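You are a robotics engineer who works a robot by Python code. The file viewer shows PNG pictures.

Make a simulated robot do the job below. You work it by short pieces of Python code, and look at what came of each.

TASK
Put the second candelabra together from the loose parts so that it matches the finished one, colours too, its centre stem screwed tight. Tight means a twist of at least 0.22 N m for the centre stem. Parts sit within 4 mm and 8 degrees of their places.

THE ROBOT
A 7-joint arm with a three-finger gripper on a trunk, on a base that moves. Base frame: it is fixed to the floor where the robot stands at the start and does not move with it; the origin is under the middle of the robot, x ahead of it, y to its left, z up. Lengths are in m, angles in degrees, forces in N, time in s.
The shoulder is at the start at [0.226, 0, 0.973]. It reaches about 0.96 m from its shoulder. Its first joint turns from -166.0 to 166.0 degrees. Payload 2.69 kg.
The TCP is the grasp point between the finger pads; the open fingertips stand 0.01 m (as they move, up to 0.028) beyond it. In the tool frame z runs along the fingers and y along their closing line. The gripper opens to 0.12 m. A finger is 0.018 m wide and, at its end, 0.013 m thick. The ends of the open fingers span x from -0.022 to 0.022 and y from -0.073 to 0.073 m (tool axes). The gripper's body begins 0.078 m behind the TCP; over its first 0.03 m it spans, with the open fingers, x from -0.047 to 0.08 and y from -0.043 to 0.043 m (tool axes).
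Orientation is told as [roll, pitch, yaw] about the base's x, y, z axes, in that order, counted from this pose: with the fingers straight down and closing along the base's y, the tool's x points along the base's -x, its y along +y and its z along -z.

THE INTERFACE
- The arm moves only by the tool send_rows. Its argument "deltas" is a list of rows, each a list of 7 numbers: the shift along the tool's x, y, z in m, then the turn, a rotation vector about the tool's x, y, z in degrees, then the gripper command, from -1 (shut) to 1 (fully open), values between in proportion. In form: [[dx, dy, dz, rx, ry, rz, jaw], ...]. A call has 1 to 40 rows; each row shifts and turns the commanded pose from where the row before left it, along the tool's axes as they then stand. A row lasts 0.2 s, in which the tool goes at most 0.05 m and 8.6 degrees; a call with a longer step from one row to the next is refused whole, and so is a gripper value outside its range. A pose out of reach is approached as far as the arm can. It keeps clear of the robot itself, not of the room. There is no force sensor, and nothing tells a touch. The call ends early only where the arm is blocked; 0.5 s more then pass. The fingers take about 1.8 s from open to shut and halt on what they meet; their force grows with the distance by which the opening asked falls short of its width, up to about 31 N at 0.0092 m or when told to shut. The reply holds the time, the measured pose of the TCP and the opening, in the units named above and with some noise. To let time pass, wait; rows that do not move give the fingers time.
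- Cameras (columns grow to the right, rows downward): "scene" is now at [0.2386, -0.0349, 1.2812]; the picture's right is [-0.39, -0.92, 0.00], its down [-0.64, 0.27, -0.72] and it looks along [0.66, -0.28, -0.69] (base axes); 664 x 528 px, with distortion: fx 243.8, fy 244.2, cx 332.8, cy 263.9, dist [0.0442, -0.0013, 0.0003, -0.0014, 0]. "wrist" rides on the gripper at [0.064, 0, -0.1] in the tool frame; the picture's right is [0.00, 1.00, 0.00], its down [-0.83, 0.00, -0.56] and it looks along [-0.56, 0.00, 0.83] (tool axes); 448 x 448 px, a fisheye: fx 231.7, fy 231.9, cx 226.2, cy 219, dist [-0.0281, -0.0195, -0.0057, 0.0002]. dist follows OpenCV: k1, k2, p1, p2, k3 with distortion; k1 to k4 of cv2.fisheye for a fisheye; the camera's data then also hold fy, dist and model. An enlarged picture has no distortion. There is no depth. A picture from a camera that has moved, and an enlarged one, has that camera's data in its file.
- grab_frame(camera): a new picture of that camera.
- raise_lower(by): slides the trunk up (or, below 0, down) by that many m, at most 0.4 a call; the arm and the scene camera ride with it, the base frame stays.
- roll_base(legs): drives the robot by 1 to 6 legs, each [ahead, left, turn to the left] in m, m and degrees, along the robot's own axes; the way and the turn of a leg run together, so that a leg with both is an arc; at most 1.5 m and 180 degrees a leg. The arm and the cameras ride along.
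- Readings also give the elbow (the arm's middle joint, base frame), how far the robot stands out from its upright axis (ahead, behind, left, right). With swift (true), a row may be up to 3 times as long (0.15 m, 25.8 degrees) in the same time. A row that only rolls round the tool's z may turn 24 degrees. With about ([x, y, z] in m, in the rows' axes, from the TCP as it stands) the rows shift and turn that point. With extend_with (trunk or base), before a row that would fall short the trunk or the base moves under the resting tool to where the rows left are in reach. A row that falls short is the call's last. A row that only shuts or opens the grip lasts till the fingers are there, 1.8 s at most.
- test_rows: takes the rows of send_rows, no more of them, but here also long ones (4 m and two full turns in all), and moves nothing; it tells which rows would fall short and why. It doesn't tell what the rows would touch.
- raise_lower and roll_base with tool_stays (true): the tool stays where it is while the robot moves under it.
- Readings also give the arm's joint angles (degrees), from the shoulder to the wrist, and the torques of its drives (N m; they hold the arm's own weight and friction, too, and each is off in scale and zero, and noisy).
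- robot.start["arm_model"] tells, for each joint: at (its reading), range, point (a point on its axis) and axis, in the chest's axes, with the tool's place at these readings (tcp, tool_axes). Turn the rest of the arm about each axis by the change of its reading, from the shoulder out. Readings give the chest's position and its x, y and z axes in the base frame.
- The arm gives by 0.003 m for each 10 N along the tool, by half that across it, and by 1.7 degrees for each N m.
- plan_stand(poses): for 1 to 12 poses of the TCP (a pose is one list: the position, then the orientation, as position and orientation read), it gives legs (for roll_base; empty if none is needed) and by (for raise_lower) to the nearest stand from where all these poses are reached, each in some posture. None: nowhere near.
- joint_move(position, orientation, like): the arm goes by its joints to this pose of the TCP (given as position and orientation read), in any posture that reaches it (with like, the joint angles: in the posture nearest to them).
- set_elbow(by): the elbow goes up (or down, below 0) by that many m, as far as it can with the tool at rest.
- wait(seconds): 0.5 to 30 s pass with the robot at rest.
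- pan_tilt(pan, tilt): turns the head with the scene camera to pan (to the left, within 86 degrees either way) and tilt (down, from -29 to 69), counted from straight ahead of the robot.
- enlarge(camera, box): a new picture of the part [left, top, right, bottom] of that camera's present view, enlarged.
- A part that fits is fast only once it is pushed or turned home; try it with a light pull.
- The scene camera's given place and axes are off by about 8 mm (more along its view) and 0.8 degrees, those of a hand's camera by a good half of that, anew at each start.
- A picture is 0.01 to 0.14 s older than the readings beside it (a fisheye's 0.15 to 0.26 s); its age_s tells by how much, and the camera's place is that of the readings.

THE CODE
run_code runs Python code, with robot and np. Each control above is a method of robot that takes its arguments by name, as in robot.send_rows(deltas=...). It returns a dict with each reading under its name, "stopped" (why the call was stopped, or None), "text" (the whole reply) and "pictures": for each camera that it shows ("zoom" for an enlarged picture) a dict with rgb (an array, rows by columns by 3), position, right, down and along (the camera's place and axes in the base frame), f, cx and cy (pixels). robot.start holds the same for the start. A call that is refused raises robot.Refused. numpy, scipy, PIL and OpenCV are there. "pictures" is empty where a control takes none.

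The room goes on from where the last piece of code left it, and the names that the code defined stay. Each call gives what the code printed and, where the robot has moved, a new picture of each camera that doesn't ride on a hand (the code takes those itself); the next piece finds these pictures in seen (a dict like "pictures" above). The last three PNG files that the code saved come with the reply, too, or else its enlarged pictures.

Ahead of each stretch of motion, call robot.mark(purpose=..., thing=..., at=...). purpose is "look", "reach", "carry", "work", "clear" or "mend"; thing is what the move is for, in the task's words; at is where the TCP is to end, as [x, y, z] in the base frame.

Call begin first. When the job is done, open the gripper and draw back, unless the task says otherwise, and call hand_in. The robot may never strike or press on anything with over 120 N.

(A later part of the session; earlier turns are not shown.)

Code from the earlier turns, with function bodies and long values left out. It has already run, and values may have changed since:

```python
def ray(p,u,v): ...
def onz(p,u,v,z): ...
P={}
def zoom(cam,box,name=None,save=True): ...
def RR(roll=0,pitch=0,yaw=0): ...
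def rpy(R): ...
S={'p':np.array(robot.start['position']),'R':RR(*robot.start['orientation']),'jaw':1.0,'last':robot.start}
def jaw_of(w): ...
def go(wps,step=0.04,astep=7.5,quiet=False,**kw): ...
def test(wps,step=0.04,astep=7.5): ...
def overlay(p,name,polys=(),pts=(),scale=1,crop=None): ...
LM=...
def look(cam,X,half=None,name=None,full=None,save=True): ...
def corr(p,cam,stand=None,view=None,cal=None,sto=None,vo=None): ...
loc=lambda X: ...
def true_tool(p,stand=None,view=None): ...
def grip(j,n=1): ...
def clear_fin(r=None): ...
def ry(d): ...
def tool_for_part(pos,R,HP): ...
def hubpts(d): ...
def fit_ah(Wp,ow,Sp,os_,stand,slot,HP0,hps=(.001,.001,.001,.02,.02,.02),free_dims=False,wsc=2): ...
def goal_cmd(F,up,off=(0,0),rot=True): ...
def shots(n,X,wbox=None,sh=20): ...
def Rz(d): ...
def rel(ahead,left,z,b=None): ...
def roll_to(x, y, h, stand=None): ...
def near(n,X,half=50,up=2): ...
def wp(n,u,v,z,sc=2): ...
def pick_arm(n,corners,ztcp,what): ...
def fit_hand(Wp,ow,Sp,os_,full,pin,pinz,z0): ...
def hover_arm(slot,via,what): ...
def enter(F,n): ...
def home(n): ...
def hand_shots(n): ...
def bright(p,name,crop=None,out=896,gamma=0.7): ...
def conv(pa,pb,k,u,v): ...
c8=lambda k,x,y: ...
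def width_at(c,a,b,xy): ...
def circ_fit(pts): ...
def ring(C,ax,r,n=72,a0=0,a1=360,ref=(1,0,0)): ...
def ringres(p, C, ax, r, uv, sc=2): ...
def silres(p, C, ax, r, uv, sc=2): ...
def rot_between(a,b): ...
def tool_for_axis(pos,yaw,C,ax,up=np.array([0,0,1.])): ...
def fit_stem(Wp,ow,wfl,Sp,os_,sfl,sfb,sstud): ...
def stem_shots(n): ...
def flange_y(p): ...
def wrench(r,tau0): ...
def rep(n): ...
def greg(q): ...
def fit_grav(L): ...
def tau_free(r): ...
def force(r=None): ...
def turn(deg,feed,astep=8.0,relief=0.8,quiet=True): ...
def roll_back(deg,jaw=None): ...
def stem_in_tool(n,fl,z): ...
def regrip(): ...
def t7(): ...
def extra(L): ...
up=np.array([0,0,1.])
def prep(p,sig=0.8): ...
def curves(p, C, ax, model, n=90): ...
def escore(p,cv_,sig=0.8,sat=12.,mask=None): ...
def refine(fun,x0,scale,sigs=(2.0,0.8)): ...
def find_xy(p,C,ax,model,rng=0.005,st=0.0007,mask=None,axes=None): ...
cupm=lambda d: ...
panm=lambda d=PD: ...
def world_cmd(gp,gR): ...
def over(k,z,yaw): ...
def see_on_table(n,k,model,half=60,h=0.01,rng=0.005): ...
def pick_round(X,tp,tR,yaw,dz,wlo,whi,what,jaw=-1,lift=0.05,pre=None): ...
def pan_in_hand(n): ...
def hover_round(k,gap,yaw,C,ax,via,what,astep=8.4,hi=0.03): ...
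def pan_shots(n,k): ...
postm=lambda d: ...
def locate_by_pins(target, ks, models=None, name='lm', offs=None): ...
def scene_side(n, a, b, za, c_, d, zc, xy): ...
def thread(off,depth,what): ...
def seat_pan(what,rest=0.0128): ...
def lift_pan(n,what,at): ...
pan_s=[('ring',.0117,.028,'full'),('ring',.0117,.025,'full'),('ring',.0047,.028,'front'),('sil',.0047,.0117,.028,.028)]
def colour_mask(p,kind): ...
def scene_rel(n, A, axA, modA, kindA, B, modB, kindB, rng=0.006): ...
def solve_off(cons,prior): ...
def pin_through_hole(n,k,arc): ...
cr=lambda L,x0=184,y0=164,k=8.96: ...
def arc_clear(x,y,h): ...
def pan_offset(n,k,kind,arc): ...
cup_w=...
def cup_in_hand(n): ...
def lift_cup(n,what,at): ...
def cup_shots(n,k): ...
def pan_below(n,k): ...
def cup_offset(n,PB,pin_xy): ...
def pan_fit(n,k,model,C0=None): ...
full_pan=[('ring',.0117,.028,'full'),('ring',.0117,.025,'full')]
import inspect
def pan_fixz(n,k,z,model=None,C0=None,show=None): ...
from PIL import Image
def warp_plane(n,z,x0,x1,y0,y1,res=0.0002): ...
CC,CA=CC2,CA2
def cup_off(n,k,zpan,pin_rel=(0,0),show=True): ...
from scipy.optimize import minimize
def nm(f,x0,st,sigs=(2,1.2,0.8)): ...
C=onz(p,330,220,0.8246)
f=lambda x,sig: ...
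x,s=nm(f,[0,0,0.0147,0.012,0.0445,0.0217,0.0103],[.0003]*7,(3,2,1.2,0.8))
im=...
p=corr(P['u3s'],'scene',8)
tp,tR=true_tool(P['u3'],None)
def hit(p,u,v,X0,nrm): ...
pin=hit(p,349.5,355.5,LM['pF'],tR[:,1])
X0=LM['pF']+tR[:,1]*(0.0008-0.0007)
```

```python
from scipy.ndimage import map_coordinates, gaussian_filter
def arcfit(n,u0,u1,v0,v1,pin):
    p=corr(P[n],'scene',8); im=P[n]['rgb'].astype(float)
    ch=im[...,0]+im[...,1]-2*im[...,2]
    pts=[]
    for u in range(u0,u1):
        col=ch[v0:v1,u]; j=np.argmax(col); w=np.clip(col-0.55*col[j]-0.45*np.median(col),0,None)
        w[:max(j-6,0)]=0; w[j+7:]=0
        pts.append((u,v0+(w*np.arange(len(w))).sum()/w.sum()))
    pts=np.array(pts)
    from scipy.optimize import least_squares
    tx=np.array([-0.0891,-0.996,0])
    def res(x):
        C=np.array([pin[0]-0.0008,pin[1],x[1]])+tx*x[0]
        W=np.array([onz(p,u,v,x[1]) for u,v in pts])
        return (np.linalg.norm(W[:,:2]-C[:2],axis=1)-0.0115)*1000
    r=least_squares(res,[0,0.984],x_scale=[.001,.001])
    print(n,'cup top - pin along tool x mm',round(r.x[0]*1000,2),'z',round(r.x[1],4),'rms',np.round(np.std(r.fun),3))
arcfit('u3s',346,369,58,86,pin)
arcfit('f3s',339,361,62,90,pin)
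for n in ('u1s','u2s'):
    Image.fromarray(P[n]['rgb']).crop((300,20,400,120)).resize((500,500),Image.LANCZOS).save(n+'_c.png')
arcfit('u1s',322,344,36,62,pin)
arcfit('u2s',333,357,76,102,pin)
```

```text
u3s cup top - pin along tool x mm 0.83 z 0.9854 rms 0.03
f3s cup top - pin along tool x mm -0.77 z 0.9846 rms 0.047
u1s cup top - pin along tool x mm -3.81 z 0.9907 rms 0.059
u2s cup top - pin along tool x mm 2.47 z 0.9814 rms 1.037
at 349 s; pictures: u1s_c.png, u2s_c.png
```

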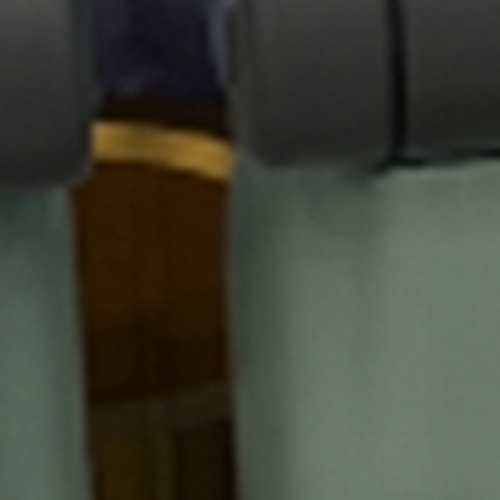

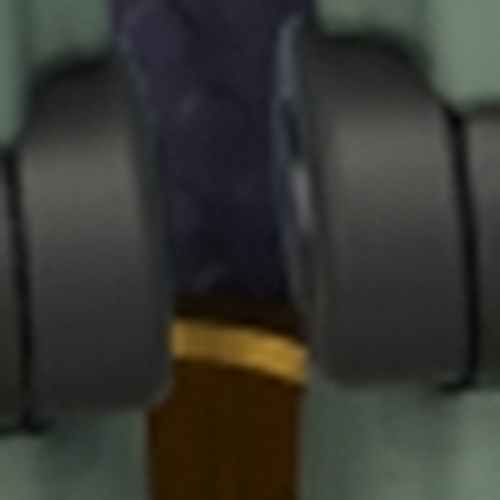

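```python
cup_shots('u4','pF'); print(P['u3']['position'],P['u4']['position'])
off=cup_off('u4','pF',0.9178,(-0.0003,-0.0005),False)
r=robot.wait(seconds=0.5); S['last']=r; print(r['t'],r['position'],r['orientation'])
cup_shots('u5','pF'); print(P['u5']['position'])
off=cup_off('u5','pF',0.9178,(-0.0003,-0.0005),False)
for n in ('u3','u4','u5'):
    PB=pan_fit(n,'pF',full_pan); tp,tR=true_tool(P[n],None); print(n,'free',(tp+tR@CC-PB)*1000)
arcfit('u4s',347,369,58,86,pin); arcfit('u5s',347,369,58,86,pin)
```

```text
[ 1.0655 -0.8091  1.0868] [ 1.0655 -0.8091  1.0868]
pan [ 1.0711 -0.7425  0.9178] 0.26 cup-tip mm [-0.54  0.17  2.8 ] tilt [-0.03  0.32]
349.0 [1.0704, -0.7415, 0.9883] [0.0, -0.6, 84.8]
[ 1.0654 -0.8087  1.0869]
pan [ 1.0709 -0.7409  0.9178] 0.25 cup-tip mm [-0.27 -1.09  2.87] tilt [-0.08  0.34]
pan [ 1.0714 -0.7415  0.9132] vs map [ 0.6 -3.  -1.8] 0.29
u3 free [-1.1044 -1.328  27.3806]
pan [ 1.0712 -0.7418  0.9144] vs map [ 0.4 -3.3 -0.6] 0.29
u4 free [-0.8964 -1.0527 26.1702]
pan [ 1.0709 -0.7403  0.9152] vs map [ 0.1 -1.8  0.1] 0.27
u5 free [-0.6237 -2.1829 25.5092]
u4s cup top - pin along tool x mm 0.91 z 0.9853 rms 0.038
u5s cup top - pin along tool x mm 0.56 z 0.9853 rms 0.052
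at 349 s; pictures: scene, u3.png, u4.png, u5.png
```

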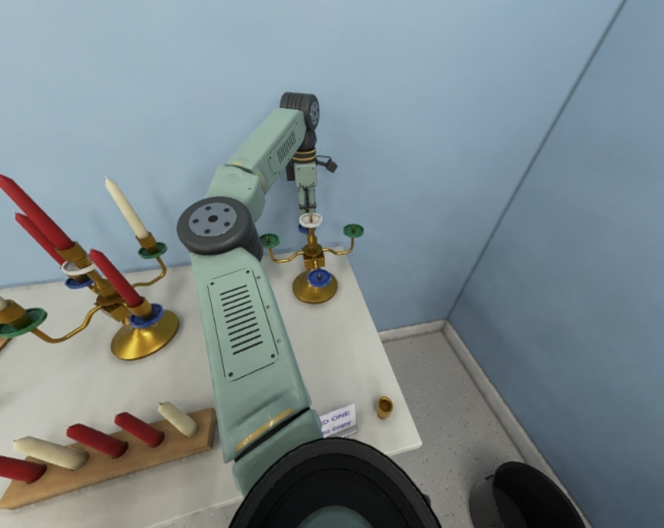

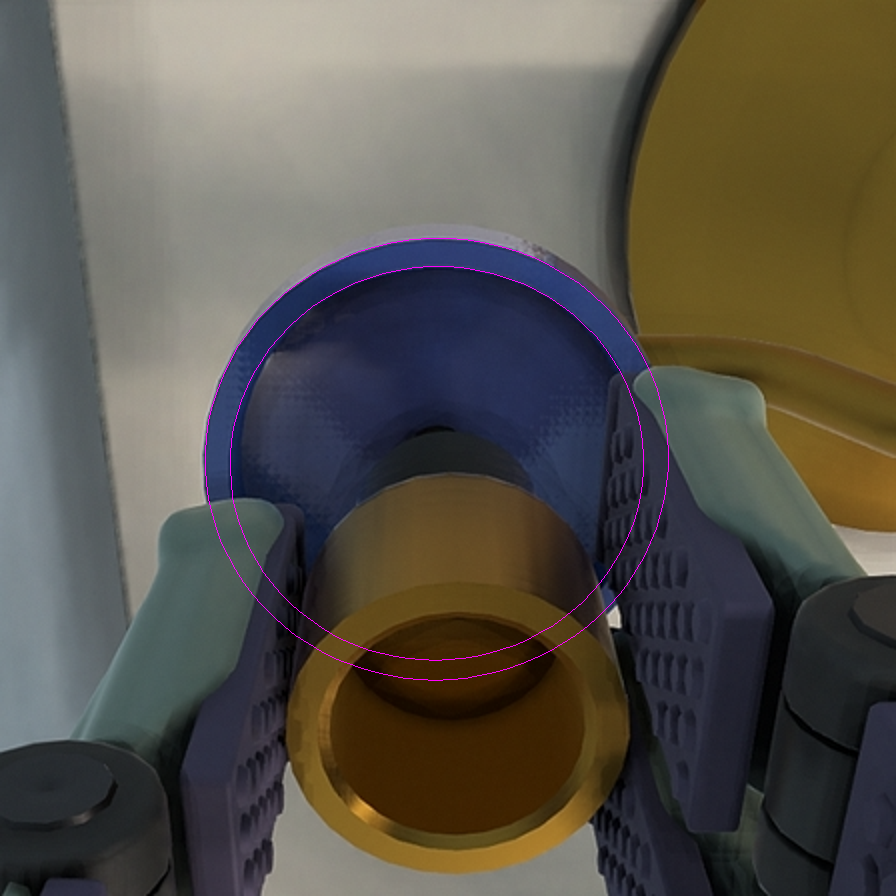

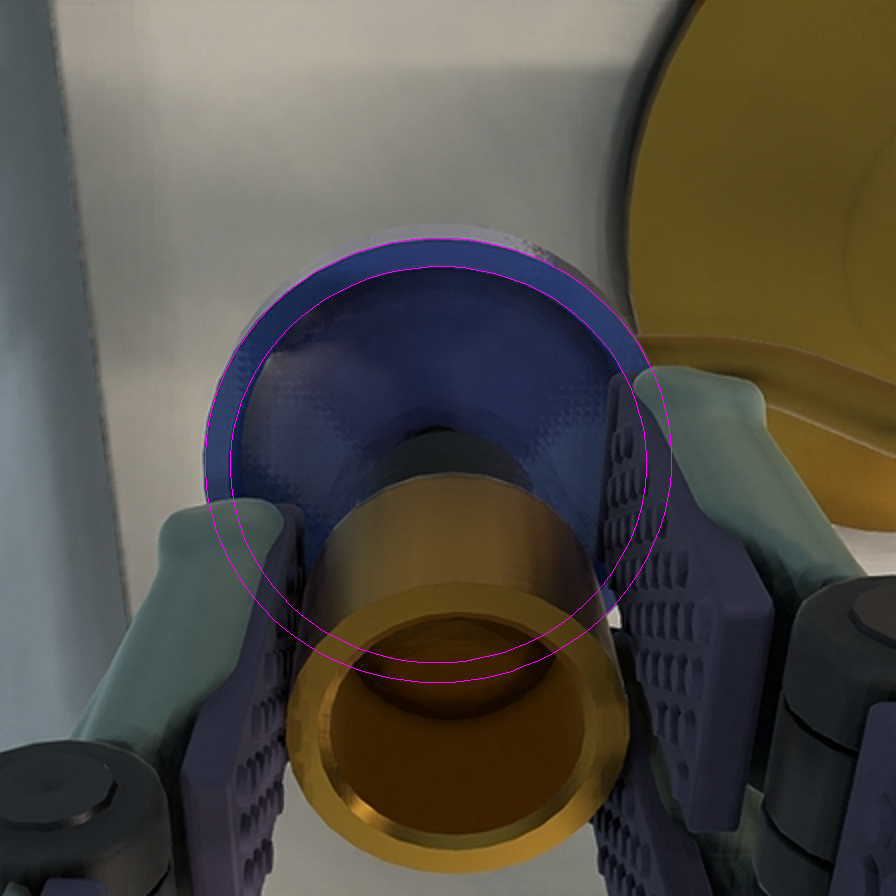

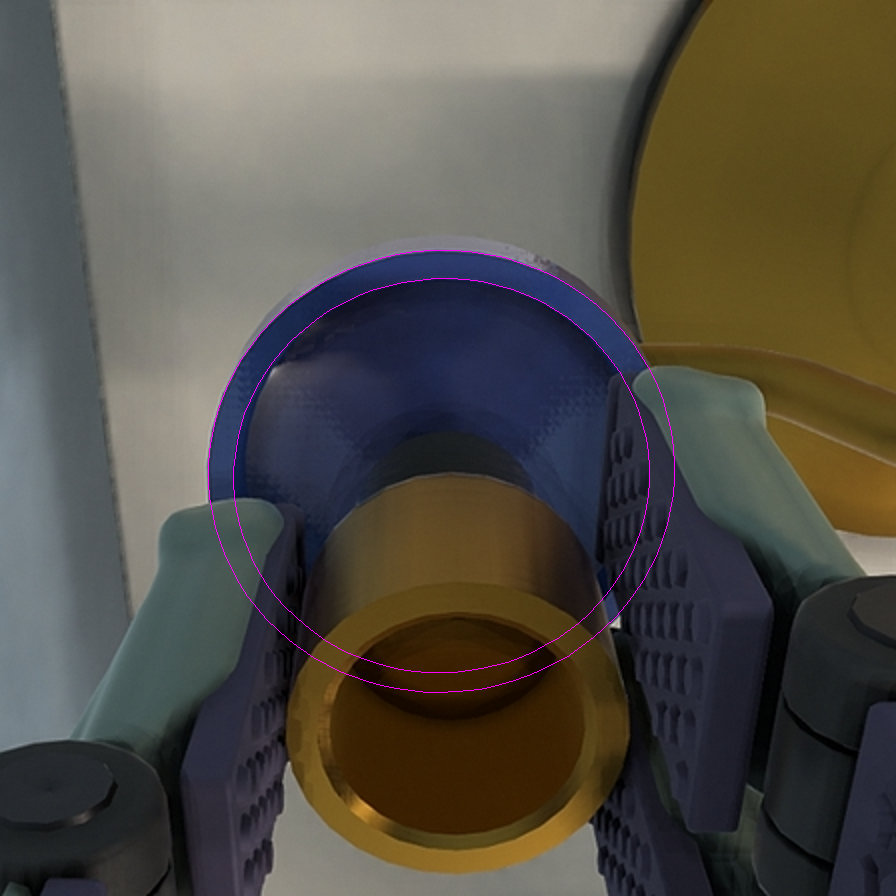

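```python
def settle(t=0.5):
    r=robot.wait(seconds=t); S['last']=r; return r
p0=S['p'].copy()
robot.mark(purpose='carry',thing='candle cup on the far arm',at=list(map(float,p0+[0.0004,0.0008,-0.009])))
go([(p0+[0.0004,0.0008,-0.001],None,None),(p0+[0.0004,0.0008,-0.009],None,None,0.003)])
r=settle(); print(r['position'],force())
cup_shots('u6','pF')
off=cup_off('u6','pF',0.9178,(-0.0003,-0.0005),False)
```

```text
t 350.1 pos [1.0717, -0.7412, 0.9812] ori [0.2, -0.2, 84.6] w 0.0284 stopped None
   q [-45.5, 104.6, 82.5, 52.0, 82.9, 105.0, 57.9] tau [-2.37, 21.46, -6.65, 0.0, 0.84, 0.45, 0.14] base [0.2346, -0.5099, -29.2] chest z 1.0239
   err mm [-0.2643  1.0682  1.5928] deg [-0.412   0.0816 -0.0551]
[1.0717, -0.7411, 0.9812] [ 0.3311  3.2164 -0.7123]
pan [ 1.0711 -0.7408  0.9178] 0.25 cup-tip mm [ 0.56 -0.32 -5.13] tilt [0.03 0.69]
at 351 s; pictures: scene, u6.png, u6s.png
```

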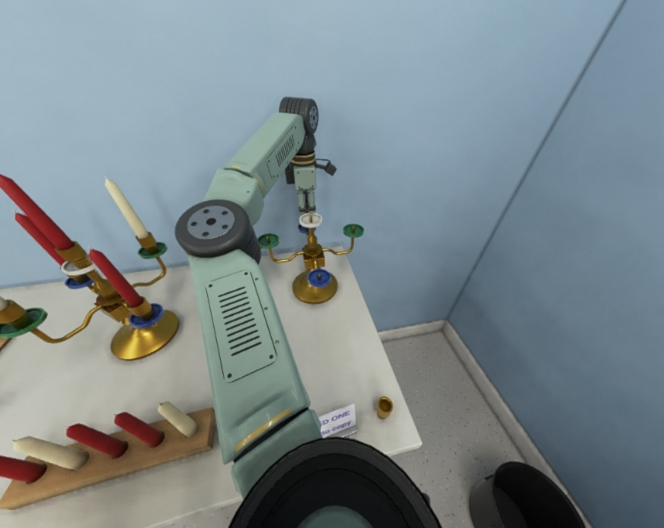

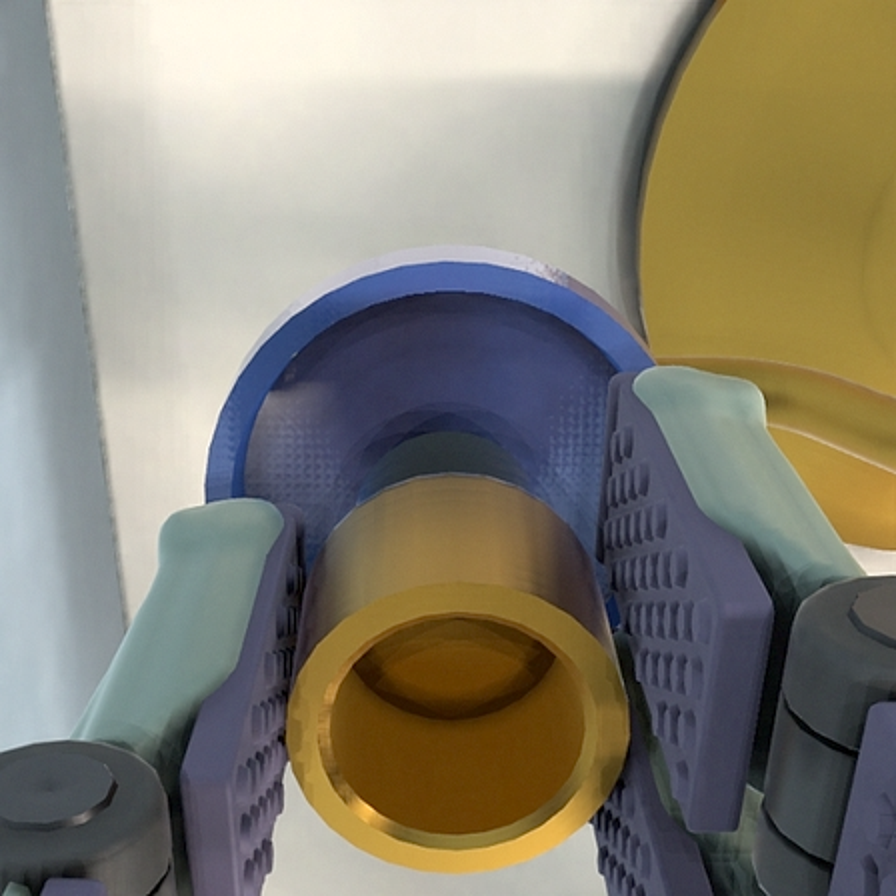

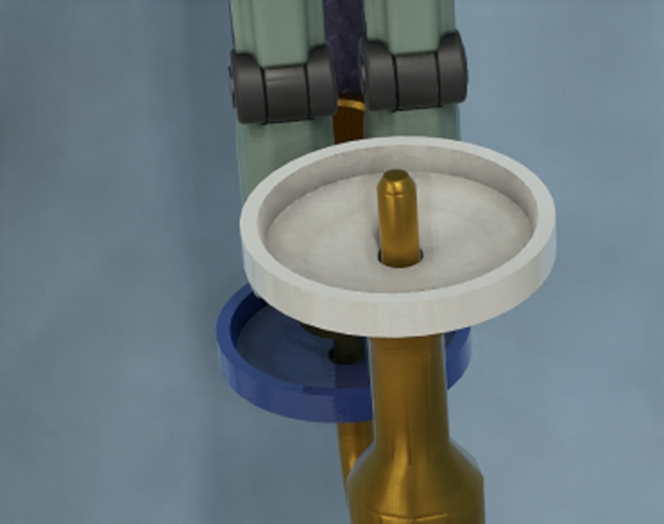

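```python
p0=S['p'].copy()
robot.mark(purpose='work',thing='press the candle cup home on the far arm',at=list(map(float,p0+[0,0.0008,-0.014])))
go([(p0+[0,0.0008,-0.014],None,None,0.003)])
r=settle(); print(r['position'],force())
cup_shots('u7','pF')
off=cup_off('u7','pF',0.9178,(-0.0003,-0.0005),False)
```

```text
t 351.7 pos [1.0726, -0.7413, 0.9701] ori [0.2, -0.2, 84.6] w 0.0284 stopped None
   q [-45.9, 103.6, 82.8, 52.8, 83.2, 104.2, 57.6] tau [-2.86, 17.72, -4.48, 0.0, 1.38, -0.16, 0.1] base [0.2345, -0.5099, -29.2] chest z 1.0254
   err mm [0.6357 0.1682 4.4928] deg [-0.412   0.0816 -0.0551]
[1.0727, -0.7413, 0.9701] [ 3.3742  3.3849 -7.1184]
pan [ 1.0718 -0.74    0.9178] 0.22 cup-tip mm [  0.76  -0.26 -15.82] tilt [0.12 0.67]
at 352 s; pictures: scene, u7.png, u7s.png
```

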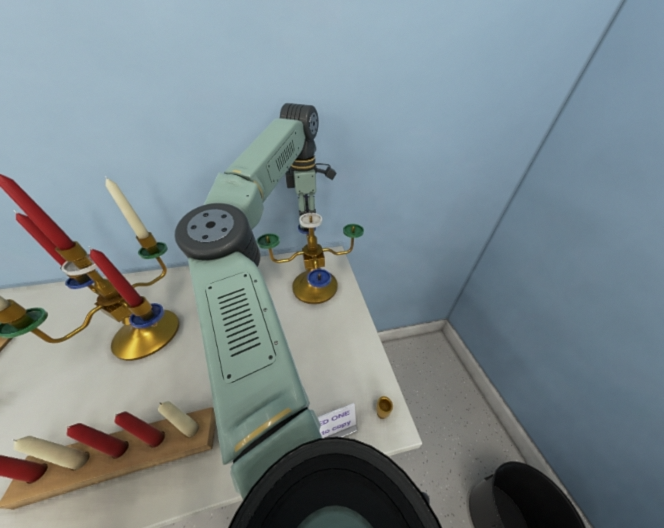

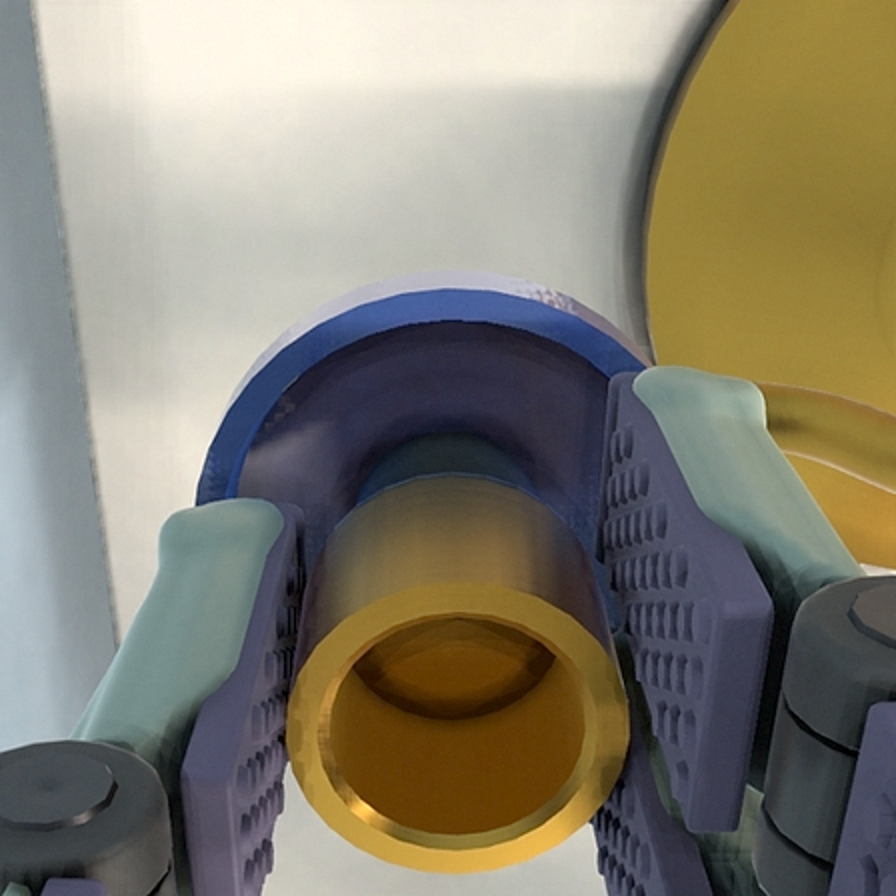

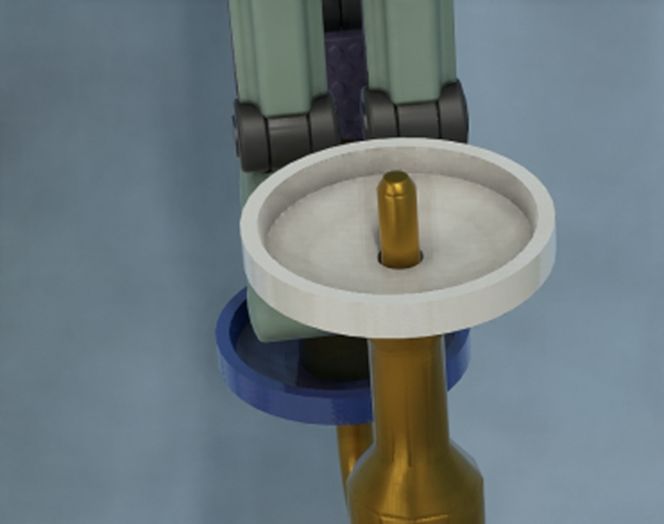

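```python
p0=S['p'].copy()
go([(p0+[-0.0005,-0.001,-0.005],None,None,0.003)],quiet=True)
r=settle(); print('press',r['position'],force())
cup_shots('u8','pF')
off=cup_off('u8','pF',0.9178,(-0.0003,-0.0005),False)
robot.mark(purpose='work',thing='light pull on the candle cup',at=list(map(float,p0+[-0.0005,-0.001,0.008])))
go([(p0+[-0.0005,-0.001,0.008],None,None,0.005)],quiet=True)
r=settle(); print('pull',r['position'],force(),S['p'])
cup_shots('u9','pF')
off=cup_off('u9','pF',0.9178,(-0.0003,-0.0005),False)
```

```text
press [1.0721, -0.7414, 0.97] [ -1.7245   0.5973 -15.145 ]
pan [ 1.0717 -0.7411  0.9178] 0.22 cup-tip mm [  0.9    0.01 -16.8 ] tilt [-0.41  0.52]
pull [1.0723, -0.7418, 0.9753] [1.5971 0.9111 0.6837] [ 1.0715 -0.7425  0.9736]
pan [ 1.0714 -0.7399  0.9178] 0.23 cup-tip mm [  1.    -0.34 -11.1 ] tilt [-0.02  0.41]
at 355 s; pictures: scene, u8s.png, u9.png, u9s.png
```

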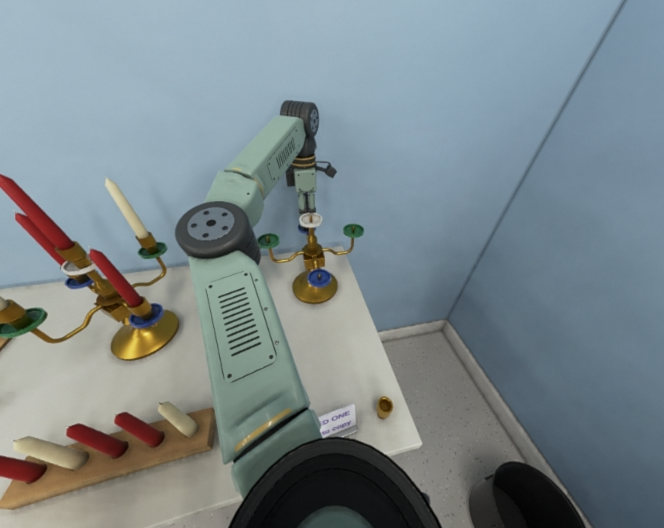

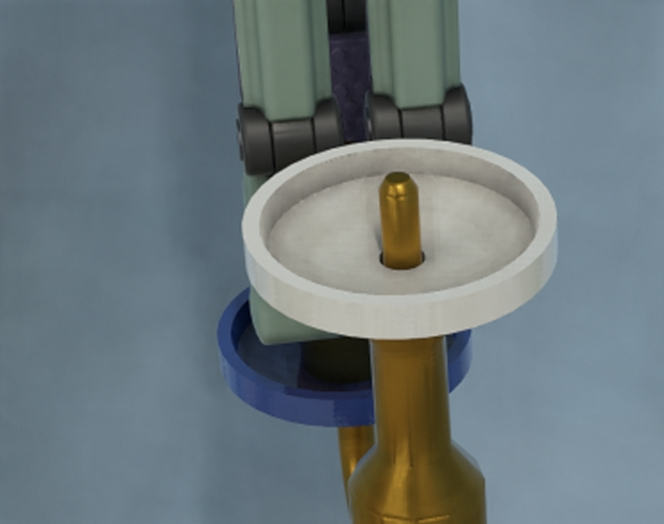

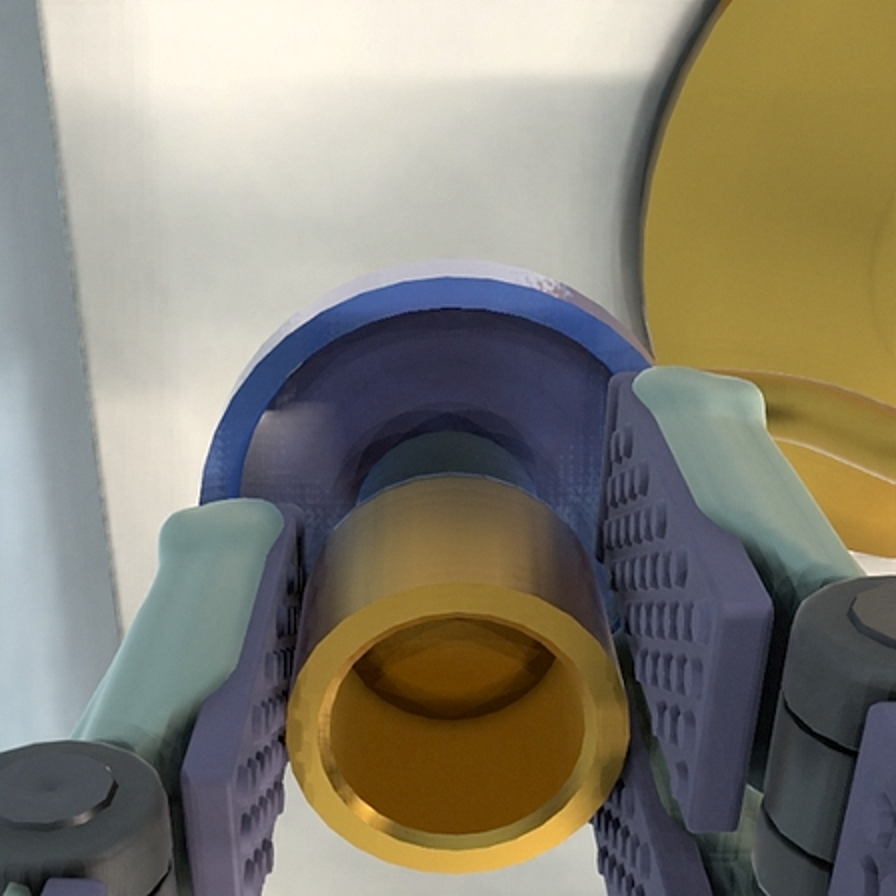

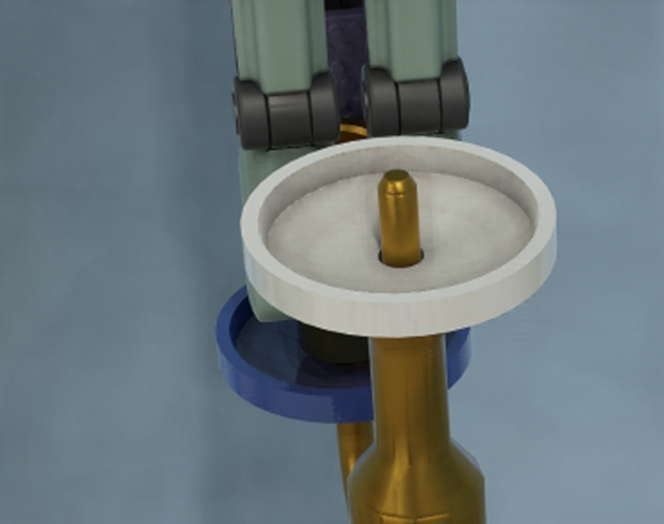

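```python
def gam(n,crop,sc,name,g=0.55):
    im=Image.fromarray((np.clip((P[n]['rgb']/255.)**g,0,1)*255).astype(np.uint8)).crop(crop); im=im.resize((im.width*sc,im.height*sc),Image.LANCZOS); im.save(name+'.png')
# finished one: pan and cup
for n,k,mk,uv in (('fn1',4,'blue',(342,322)),('fn2',3,'green',(306,272))):
    p=corr(P[n],'scene',8); ri,dn=np.array(p['right']),np.array(p['down'])
    zr=(0.9371 if mk=='blue' else 0.9863)-0.0083
    C=onz(p,*uv,zr); C[2]-=0.0117
    m=colour_mask(p,mk)
    C=find_xy(p,C,up,pan_s,rng=0.006,st=0.0004,mask=m)[0]
    x,s=nm(lambda x,sig:-escore(p,curves(p,C+[x[0],x[1],0],up,pan_s),sig=sig,mask=m),[0,0],[.0003]*2); C=C+[x[0],x[1],0]
    mod=lambda h:[('ring',h+0.0445,0.0147,'front'),('ring',h+0.0217,0.0147,'front'),('sil',h+0.0217,h+0.0445,0.0147,0.0147)]
    hs=np.arange(0,0.008,0.0001)
    sc=[escore(p,curves(p,C,up,mod(h)),sig=1.0) for h in hs]
    sf=[escore(p,curves(p,C,up,[('ring',h,0.0104,(-50,50))]),sig=1.0) for h in hs]
    print(n,C,'cup origin above pan origin',hs[np.argmax(sc)],'foot',hs[np.argmax(sf)])
    overlay(p,n+'o',curves(p,C,up,pan_s+mod(hs[np.argmax(sc)])+[('ring',hs[np.argmax(sf)],0.0104,(-50,50))]),scale=2)
for n in ('u7s','u8s','u9s'):
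    p=corr(P[n],'scene',8); m=colour_mask(p,'blue')
    C=LM['pF']-[0,0,0.020]
    C=find_xy(p,C,up,pan_s,rng=0.004,st=0.0004,mask=m)[0]
    x,s=nm(lambda x,sig:-escore(p,curves(p,C+[x[0],x[1],0],up,pan_s),sig=sig,mask=m),[0,0],[.0003]*2); C=C+[x[0],x[1],0]
    hs=np.arange(0.001,0.012,0.0001)
    sf=[escore(p,curves(p,C,up,[('ring',h,0.0104,(-35,35))]),sig=1.0) for h in hs]
    print(n,C,'foot',hs[np.argmax(sf)])
gam('u8s',(200,280,480,440),5,'k1')
```

```text
fn1 [ 0.849  -0.3643  0.9171] cup origin above pan origin 0.0048000000000000004 foot 0.0037
fn2 [ 1.0024 -0.3649  0.9663] cup origin above pan origin 0.004200000000000001 foot 0.0024000000000000002
u7s [ 1.0713 -0.7384  0.9171] foot 0.0017000000000000003
u8s [ 1.071  -0.7383  0.9171] foot 0.0016000000000000003
u9s [ 1.0714 -0.7384  0.9171] foot 0.0016000000000000003
at 355 s; pictures: fn1o.png, fn2o.png, k1.png
```

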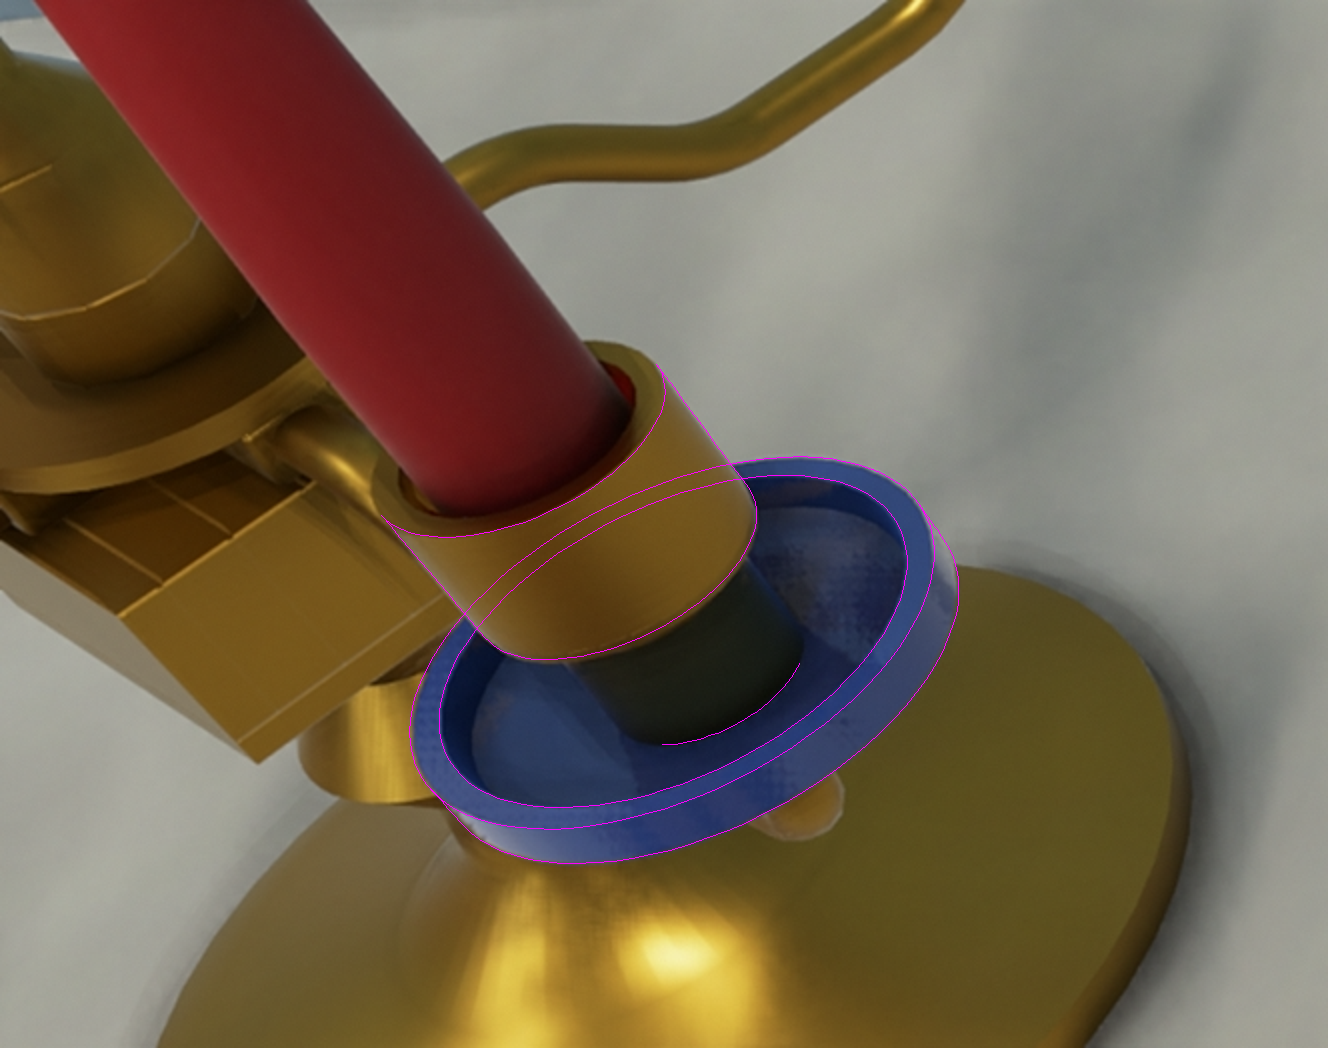

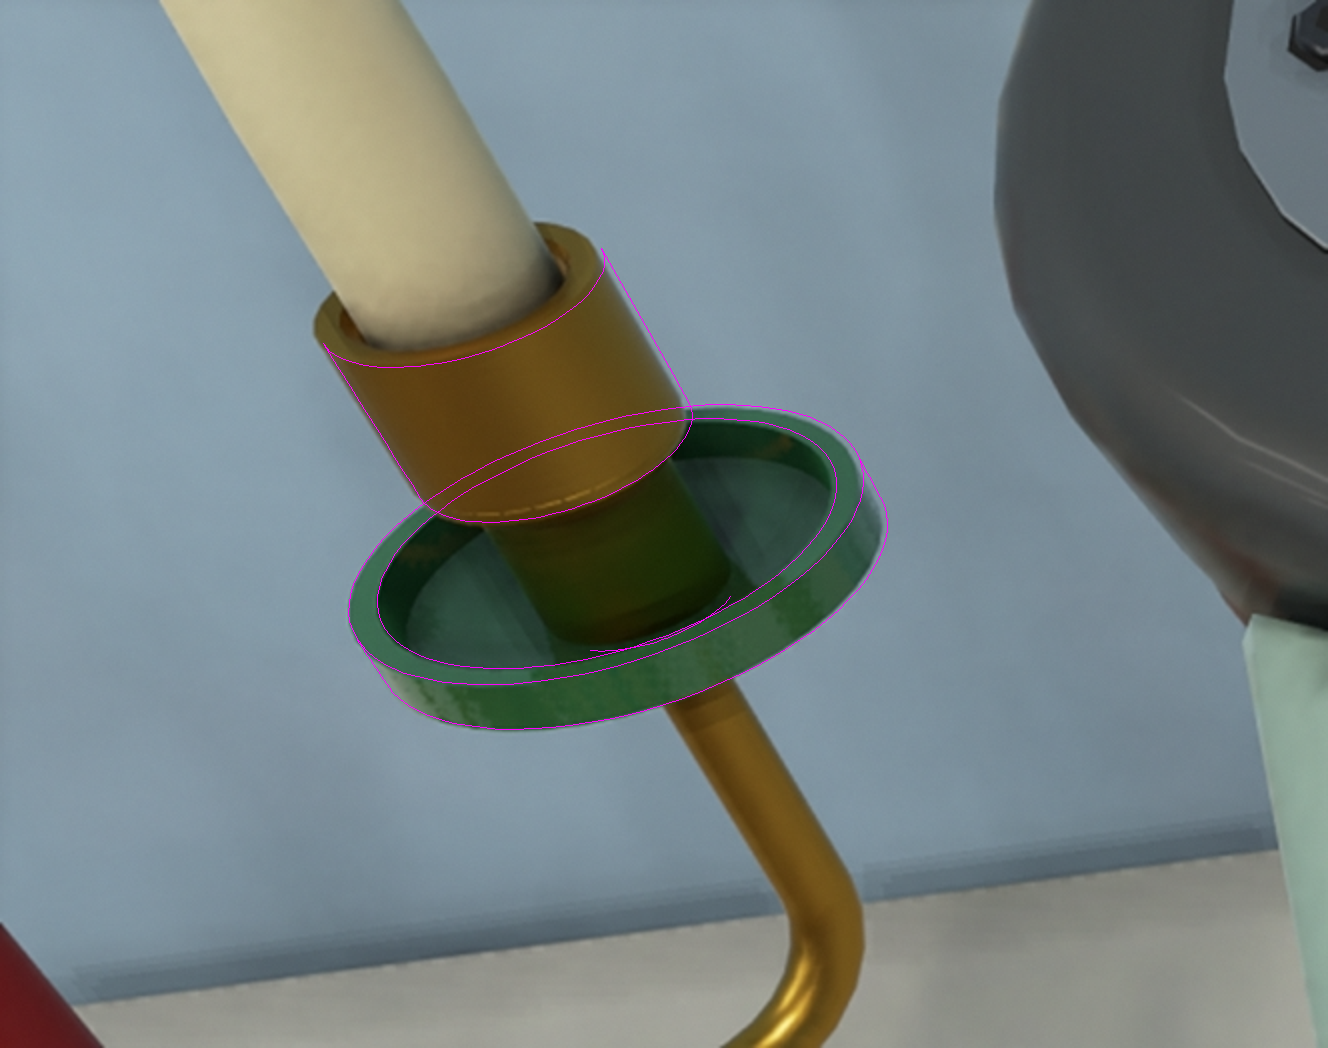

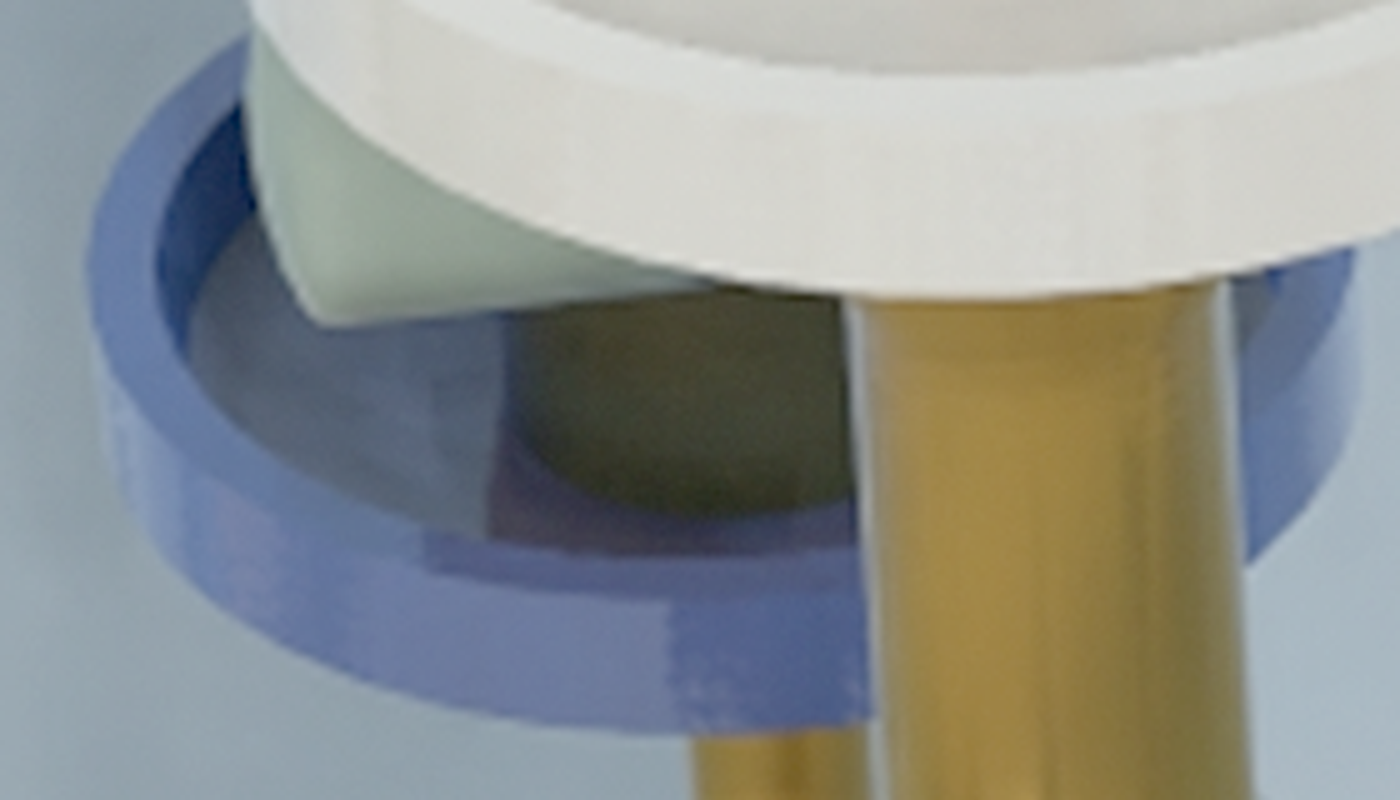

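```python
p0=S['p'].copy()
robot.mark(purpose='work',thing='press the candle cup home on the far arm',at=[1.0715,-0.7425,0.9635])
go([(np.array([1.0712,-0.7425,0.9615]),None,None,0.004)],quiet=True)
print(force())
robot.mark(purpose='clear',thing='candle cup on the far arm',at=[1.071,-0.742,1.04])
go([(np.array([1.0712,-0.7425,0.967]),None,None)],quiet=True)
grip(jaw_of(0.05))
def equiv(stand,p,yaw):
    x0,y0,h0=S['last']['robot x, y, heading']; x,y,h=stand
    d=np.radians(h0-h); Rz=np.array([[np.cos(d),-np.sin(d)],[np.sin(d),np.cos(d)]])
    q=Rz@(np.array(p[:2])-[x,y])+[x0,y0]
    return np.array([q[0],q[1],p[2]]),yaw+h0-h
cupB=np.array([0.8372,-0.0313]);cupA=np.array([0.6549,-0.0728]);cupE=np.array([0.5844,-0.7751]);cupD=np.array([0.6331,-0.5236])
pre=[(np.array([1.068,-0.738,1.045]),None,None),(np.array([0.99,-0.64,1.05]),None,None),(rel(0.48,0.03,1.04),RR(0,0,85),None)]
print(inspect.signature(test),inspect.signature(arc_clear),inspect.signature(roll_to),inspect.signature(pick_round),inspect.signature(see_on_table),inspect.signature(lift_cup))
for st,c,yaw in (((0.1655,-0.469,10),cupB,130),((0.1655,-0.469,-28),cupA,120),((0.1655,-0.469,-28),cupA,90),((0.1655,-0.469,-28),cupD,85),((0.1655,-0.469,-28),cupE,85)):
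    q,yw=equiv(st,[c[0],c[1],0.828],yaw)
    print(st,c,yaw,q,yw)
    t=test(pre+[(q+[0,0,0.16],RR(0,0,yw),None),(q,RR(0,0,yw),None)],astep=8.4)
    print('  ',t['text'] if isinstance(t,dict) else t)
```

```text
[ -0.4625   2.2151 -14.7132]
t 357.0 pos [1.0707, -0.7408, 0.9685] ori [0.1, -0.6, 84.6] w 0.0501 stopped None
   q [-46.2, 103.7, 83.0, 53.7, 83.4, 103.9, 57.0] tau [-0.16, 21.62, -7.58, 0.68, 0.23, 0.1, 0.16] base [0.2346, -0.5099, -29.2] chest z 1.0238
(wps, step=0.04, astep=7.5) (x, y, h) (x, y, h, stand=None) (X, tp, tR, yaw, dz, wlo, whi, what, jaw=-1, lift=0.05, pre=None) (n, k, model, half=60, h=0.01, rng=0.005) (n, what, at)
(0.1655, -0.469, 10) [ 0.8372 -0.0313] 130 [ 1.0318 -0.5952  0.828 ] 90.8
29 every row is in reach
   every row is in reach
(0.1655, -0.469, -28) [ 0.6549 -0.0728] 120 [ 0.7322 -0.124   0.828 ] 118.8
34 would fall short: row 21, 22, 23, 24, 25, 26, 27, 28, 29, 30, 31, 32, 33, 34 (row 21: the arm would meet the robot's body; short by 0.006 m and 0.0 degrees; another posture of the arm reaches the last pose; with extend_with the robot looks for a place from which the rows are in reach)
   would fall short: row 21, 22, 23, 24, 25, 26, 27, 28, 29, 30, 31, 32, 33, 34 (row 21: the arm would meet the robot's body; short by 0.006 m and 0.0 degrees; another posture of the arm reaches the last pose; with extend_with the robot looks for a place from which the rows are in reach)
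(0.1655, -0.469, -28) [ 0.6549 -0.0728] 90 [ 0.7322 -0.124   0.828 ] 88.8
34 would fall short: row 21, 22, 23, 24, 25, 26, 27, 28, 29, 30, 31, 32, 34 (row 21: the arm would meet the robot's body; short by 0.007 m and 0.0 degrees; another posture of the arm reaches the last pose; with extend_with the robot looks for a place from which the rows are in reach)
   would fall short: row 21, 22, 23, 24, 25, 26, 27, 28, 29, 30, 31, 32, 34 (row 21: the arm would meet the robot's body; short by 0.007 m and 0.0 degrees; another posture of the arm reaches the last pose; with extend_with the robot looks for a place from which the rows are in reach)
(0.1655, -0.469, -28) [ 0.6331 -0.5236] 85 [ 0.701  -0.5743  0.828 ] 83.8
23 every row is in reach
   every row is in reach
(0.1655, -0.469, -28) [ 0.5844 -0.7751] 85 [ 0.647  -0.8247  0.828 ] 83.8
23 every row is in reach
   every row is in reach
at 357 s; pictures: scene
```

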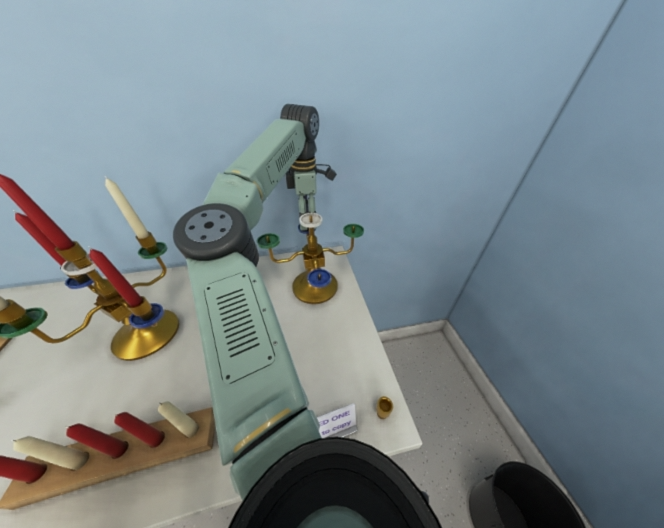

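```python
print(arc_clear(0.1655,-0.469,10), arc_clear(0.1655,-0.469,-28))
T=rel(0.48,0.03,1.04)
robot.mark(purpose='clear',thing='candle cup on the far arm',at=list(map(float,T)))
go([(np.array([1.071,-0.742,1.0]),None,None,0.02),(np.array([1.068,-0.738,1.045]),None,None),(np.array([0.99,-0.64,1.05]),None,None),(T,RR(0,0,90),None)])
print(clear_fin())
look('scene',LM['pF']+[0,0,0.0],30,'v1')
```

```text
[0.116 0.031 0.001 0.004] [0.2   0.228 0.313 0.31 ]
t 360.9 pos [0.6673, -0.7175, 1.0399] ori [-0.1, -0.1, 90.3] w 0.0501 stopped None
   q [-84.6, 111.8, 49.2, 132.3, 46.0, 101.5, 0.0] tau [0.21, 8.52, -5.7, -4.42, 0.15, 0.09, 0.1] base [0.2346, -0.5099, -29.2] chest z 1.0242
   err mm [-0.9384  0.385  -0.1   ] deg [ 0.1003 -0.0997  0.2999]
([np.float64(0.238), np.float64(0.238), np.float64(0.401)], array([ 0.639, -0.37 ,  1.179]))
at 361 s; pictures: scene, v1.png
```

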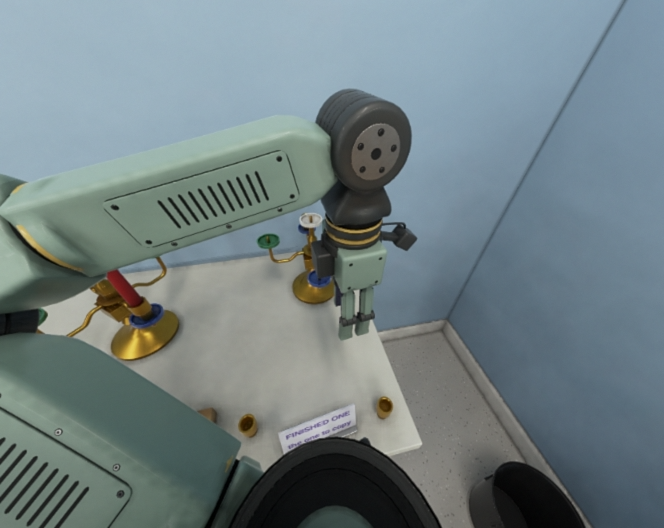

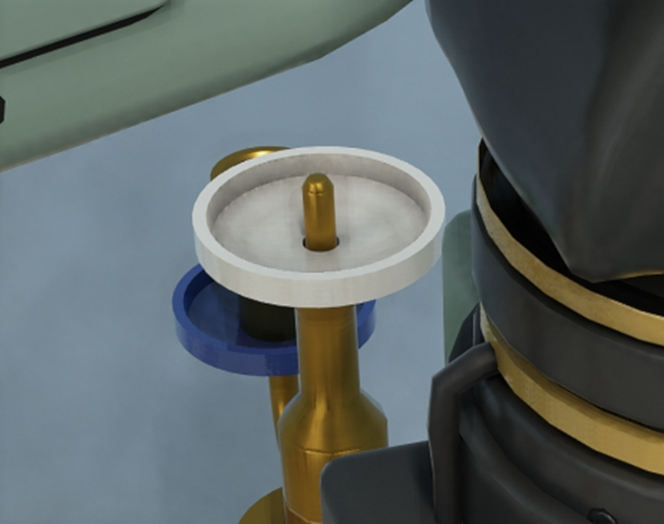

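```python
c=arc_clear(0.1655,-0.469,10); print(c)
if min(c)>=0.115:
    robot.mark(purpose='reach',thing='second candle cup',at=[0.8372,-0.0313,0.828])
    roll_to(0.1655,-0.469,10)
    print(S['p'],rpy(S['R']),clear_fin())
```

```text
[0.221 0.238 0.21  0.21 ]
t 363.9 pos [0.6326, -0.3588, 1.0407] ori [0.1, 0.0, 129.3] w 0.0501 stopped None
   q [-82.2, 109.3, 48.7, 132.3, 46.9, 103.7, -2.4] tau [0.02, 9.42, -5.69, -4.1, 0.25, 0.12, 0.11] base [0.1656, -0.4687, 10.0] chest z 1.0259
[ 0.6326 -0.3588  1.0407] [  0.1   0.  129.3] ([np.float64(0.467), np.float64(0.294), np.float64(0.228)], array([ 0.404, -0.101,  1.167]))
at 364 s; pictures: scene
```

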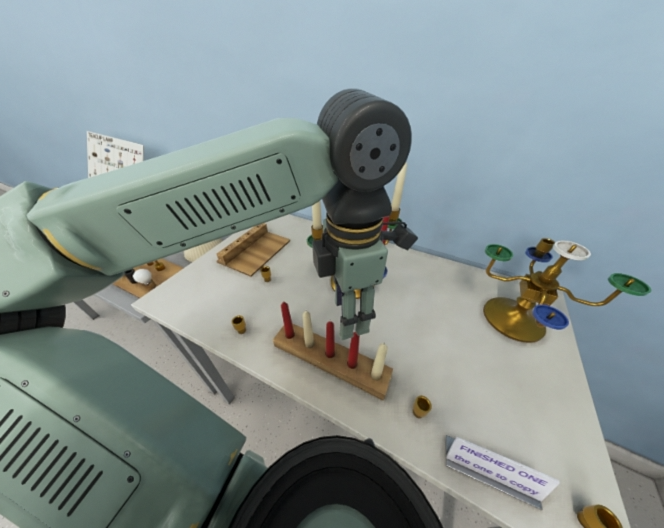

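```python
look('scene',np.r_[cupB,0.80],22,'sB'); look('scene',np.r_[cupA,0.80],22,'sA'); look('scene',np.r_[cupD,0.80],24,'sD')
for n,c in (('sB',cupB),('sA',cupA),('sD',cupD)):
    p=corr(P[n],'scene',8)
    C,s=find_xy(p,np.r_[c,0.780],up,cup_w,rng=0.008,st=0.0007)
    print(n,C,s,(C[:2]-c)*1000)
zoom('scene',(262,290,402,402),'rack1',save=True)
zoom('scene',(480,225,660,368),'new1',save=True)
```

```text
sB [ 0.8356 -0.03    0.78  ] 0.5591581463813782 [-1.5841  1.2645]
sA [ 0.6531 -0.0723  0.78  ] 0.5897572040557861 [-1.8258  0.5487]
sD [ 0.6321 -0.5227  0.78  ] 0.579002320766449 [-1.0458  0.8811]
at 364 s; pictures: sD.png, rack1.png, new1.png
```

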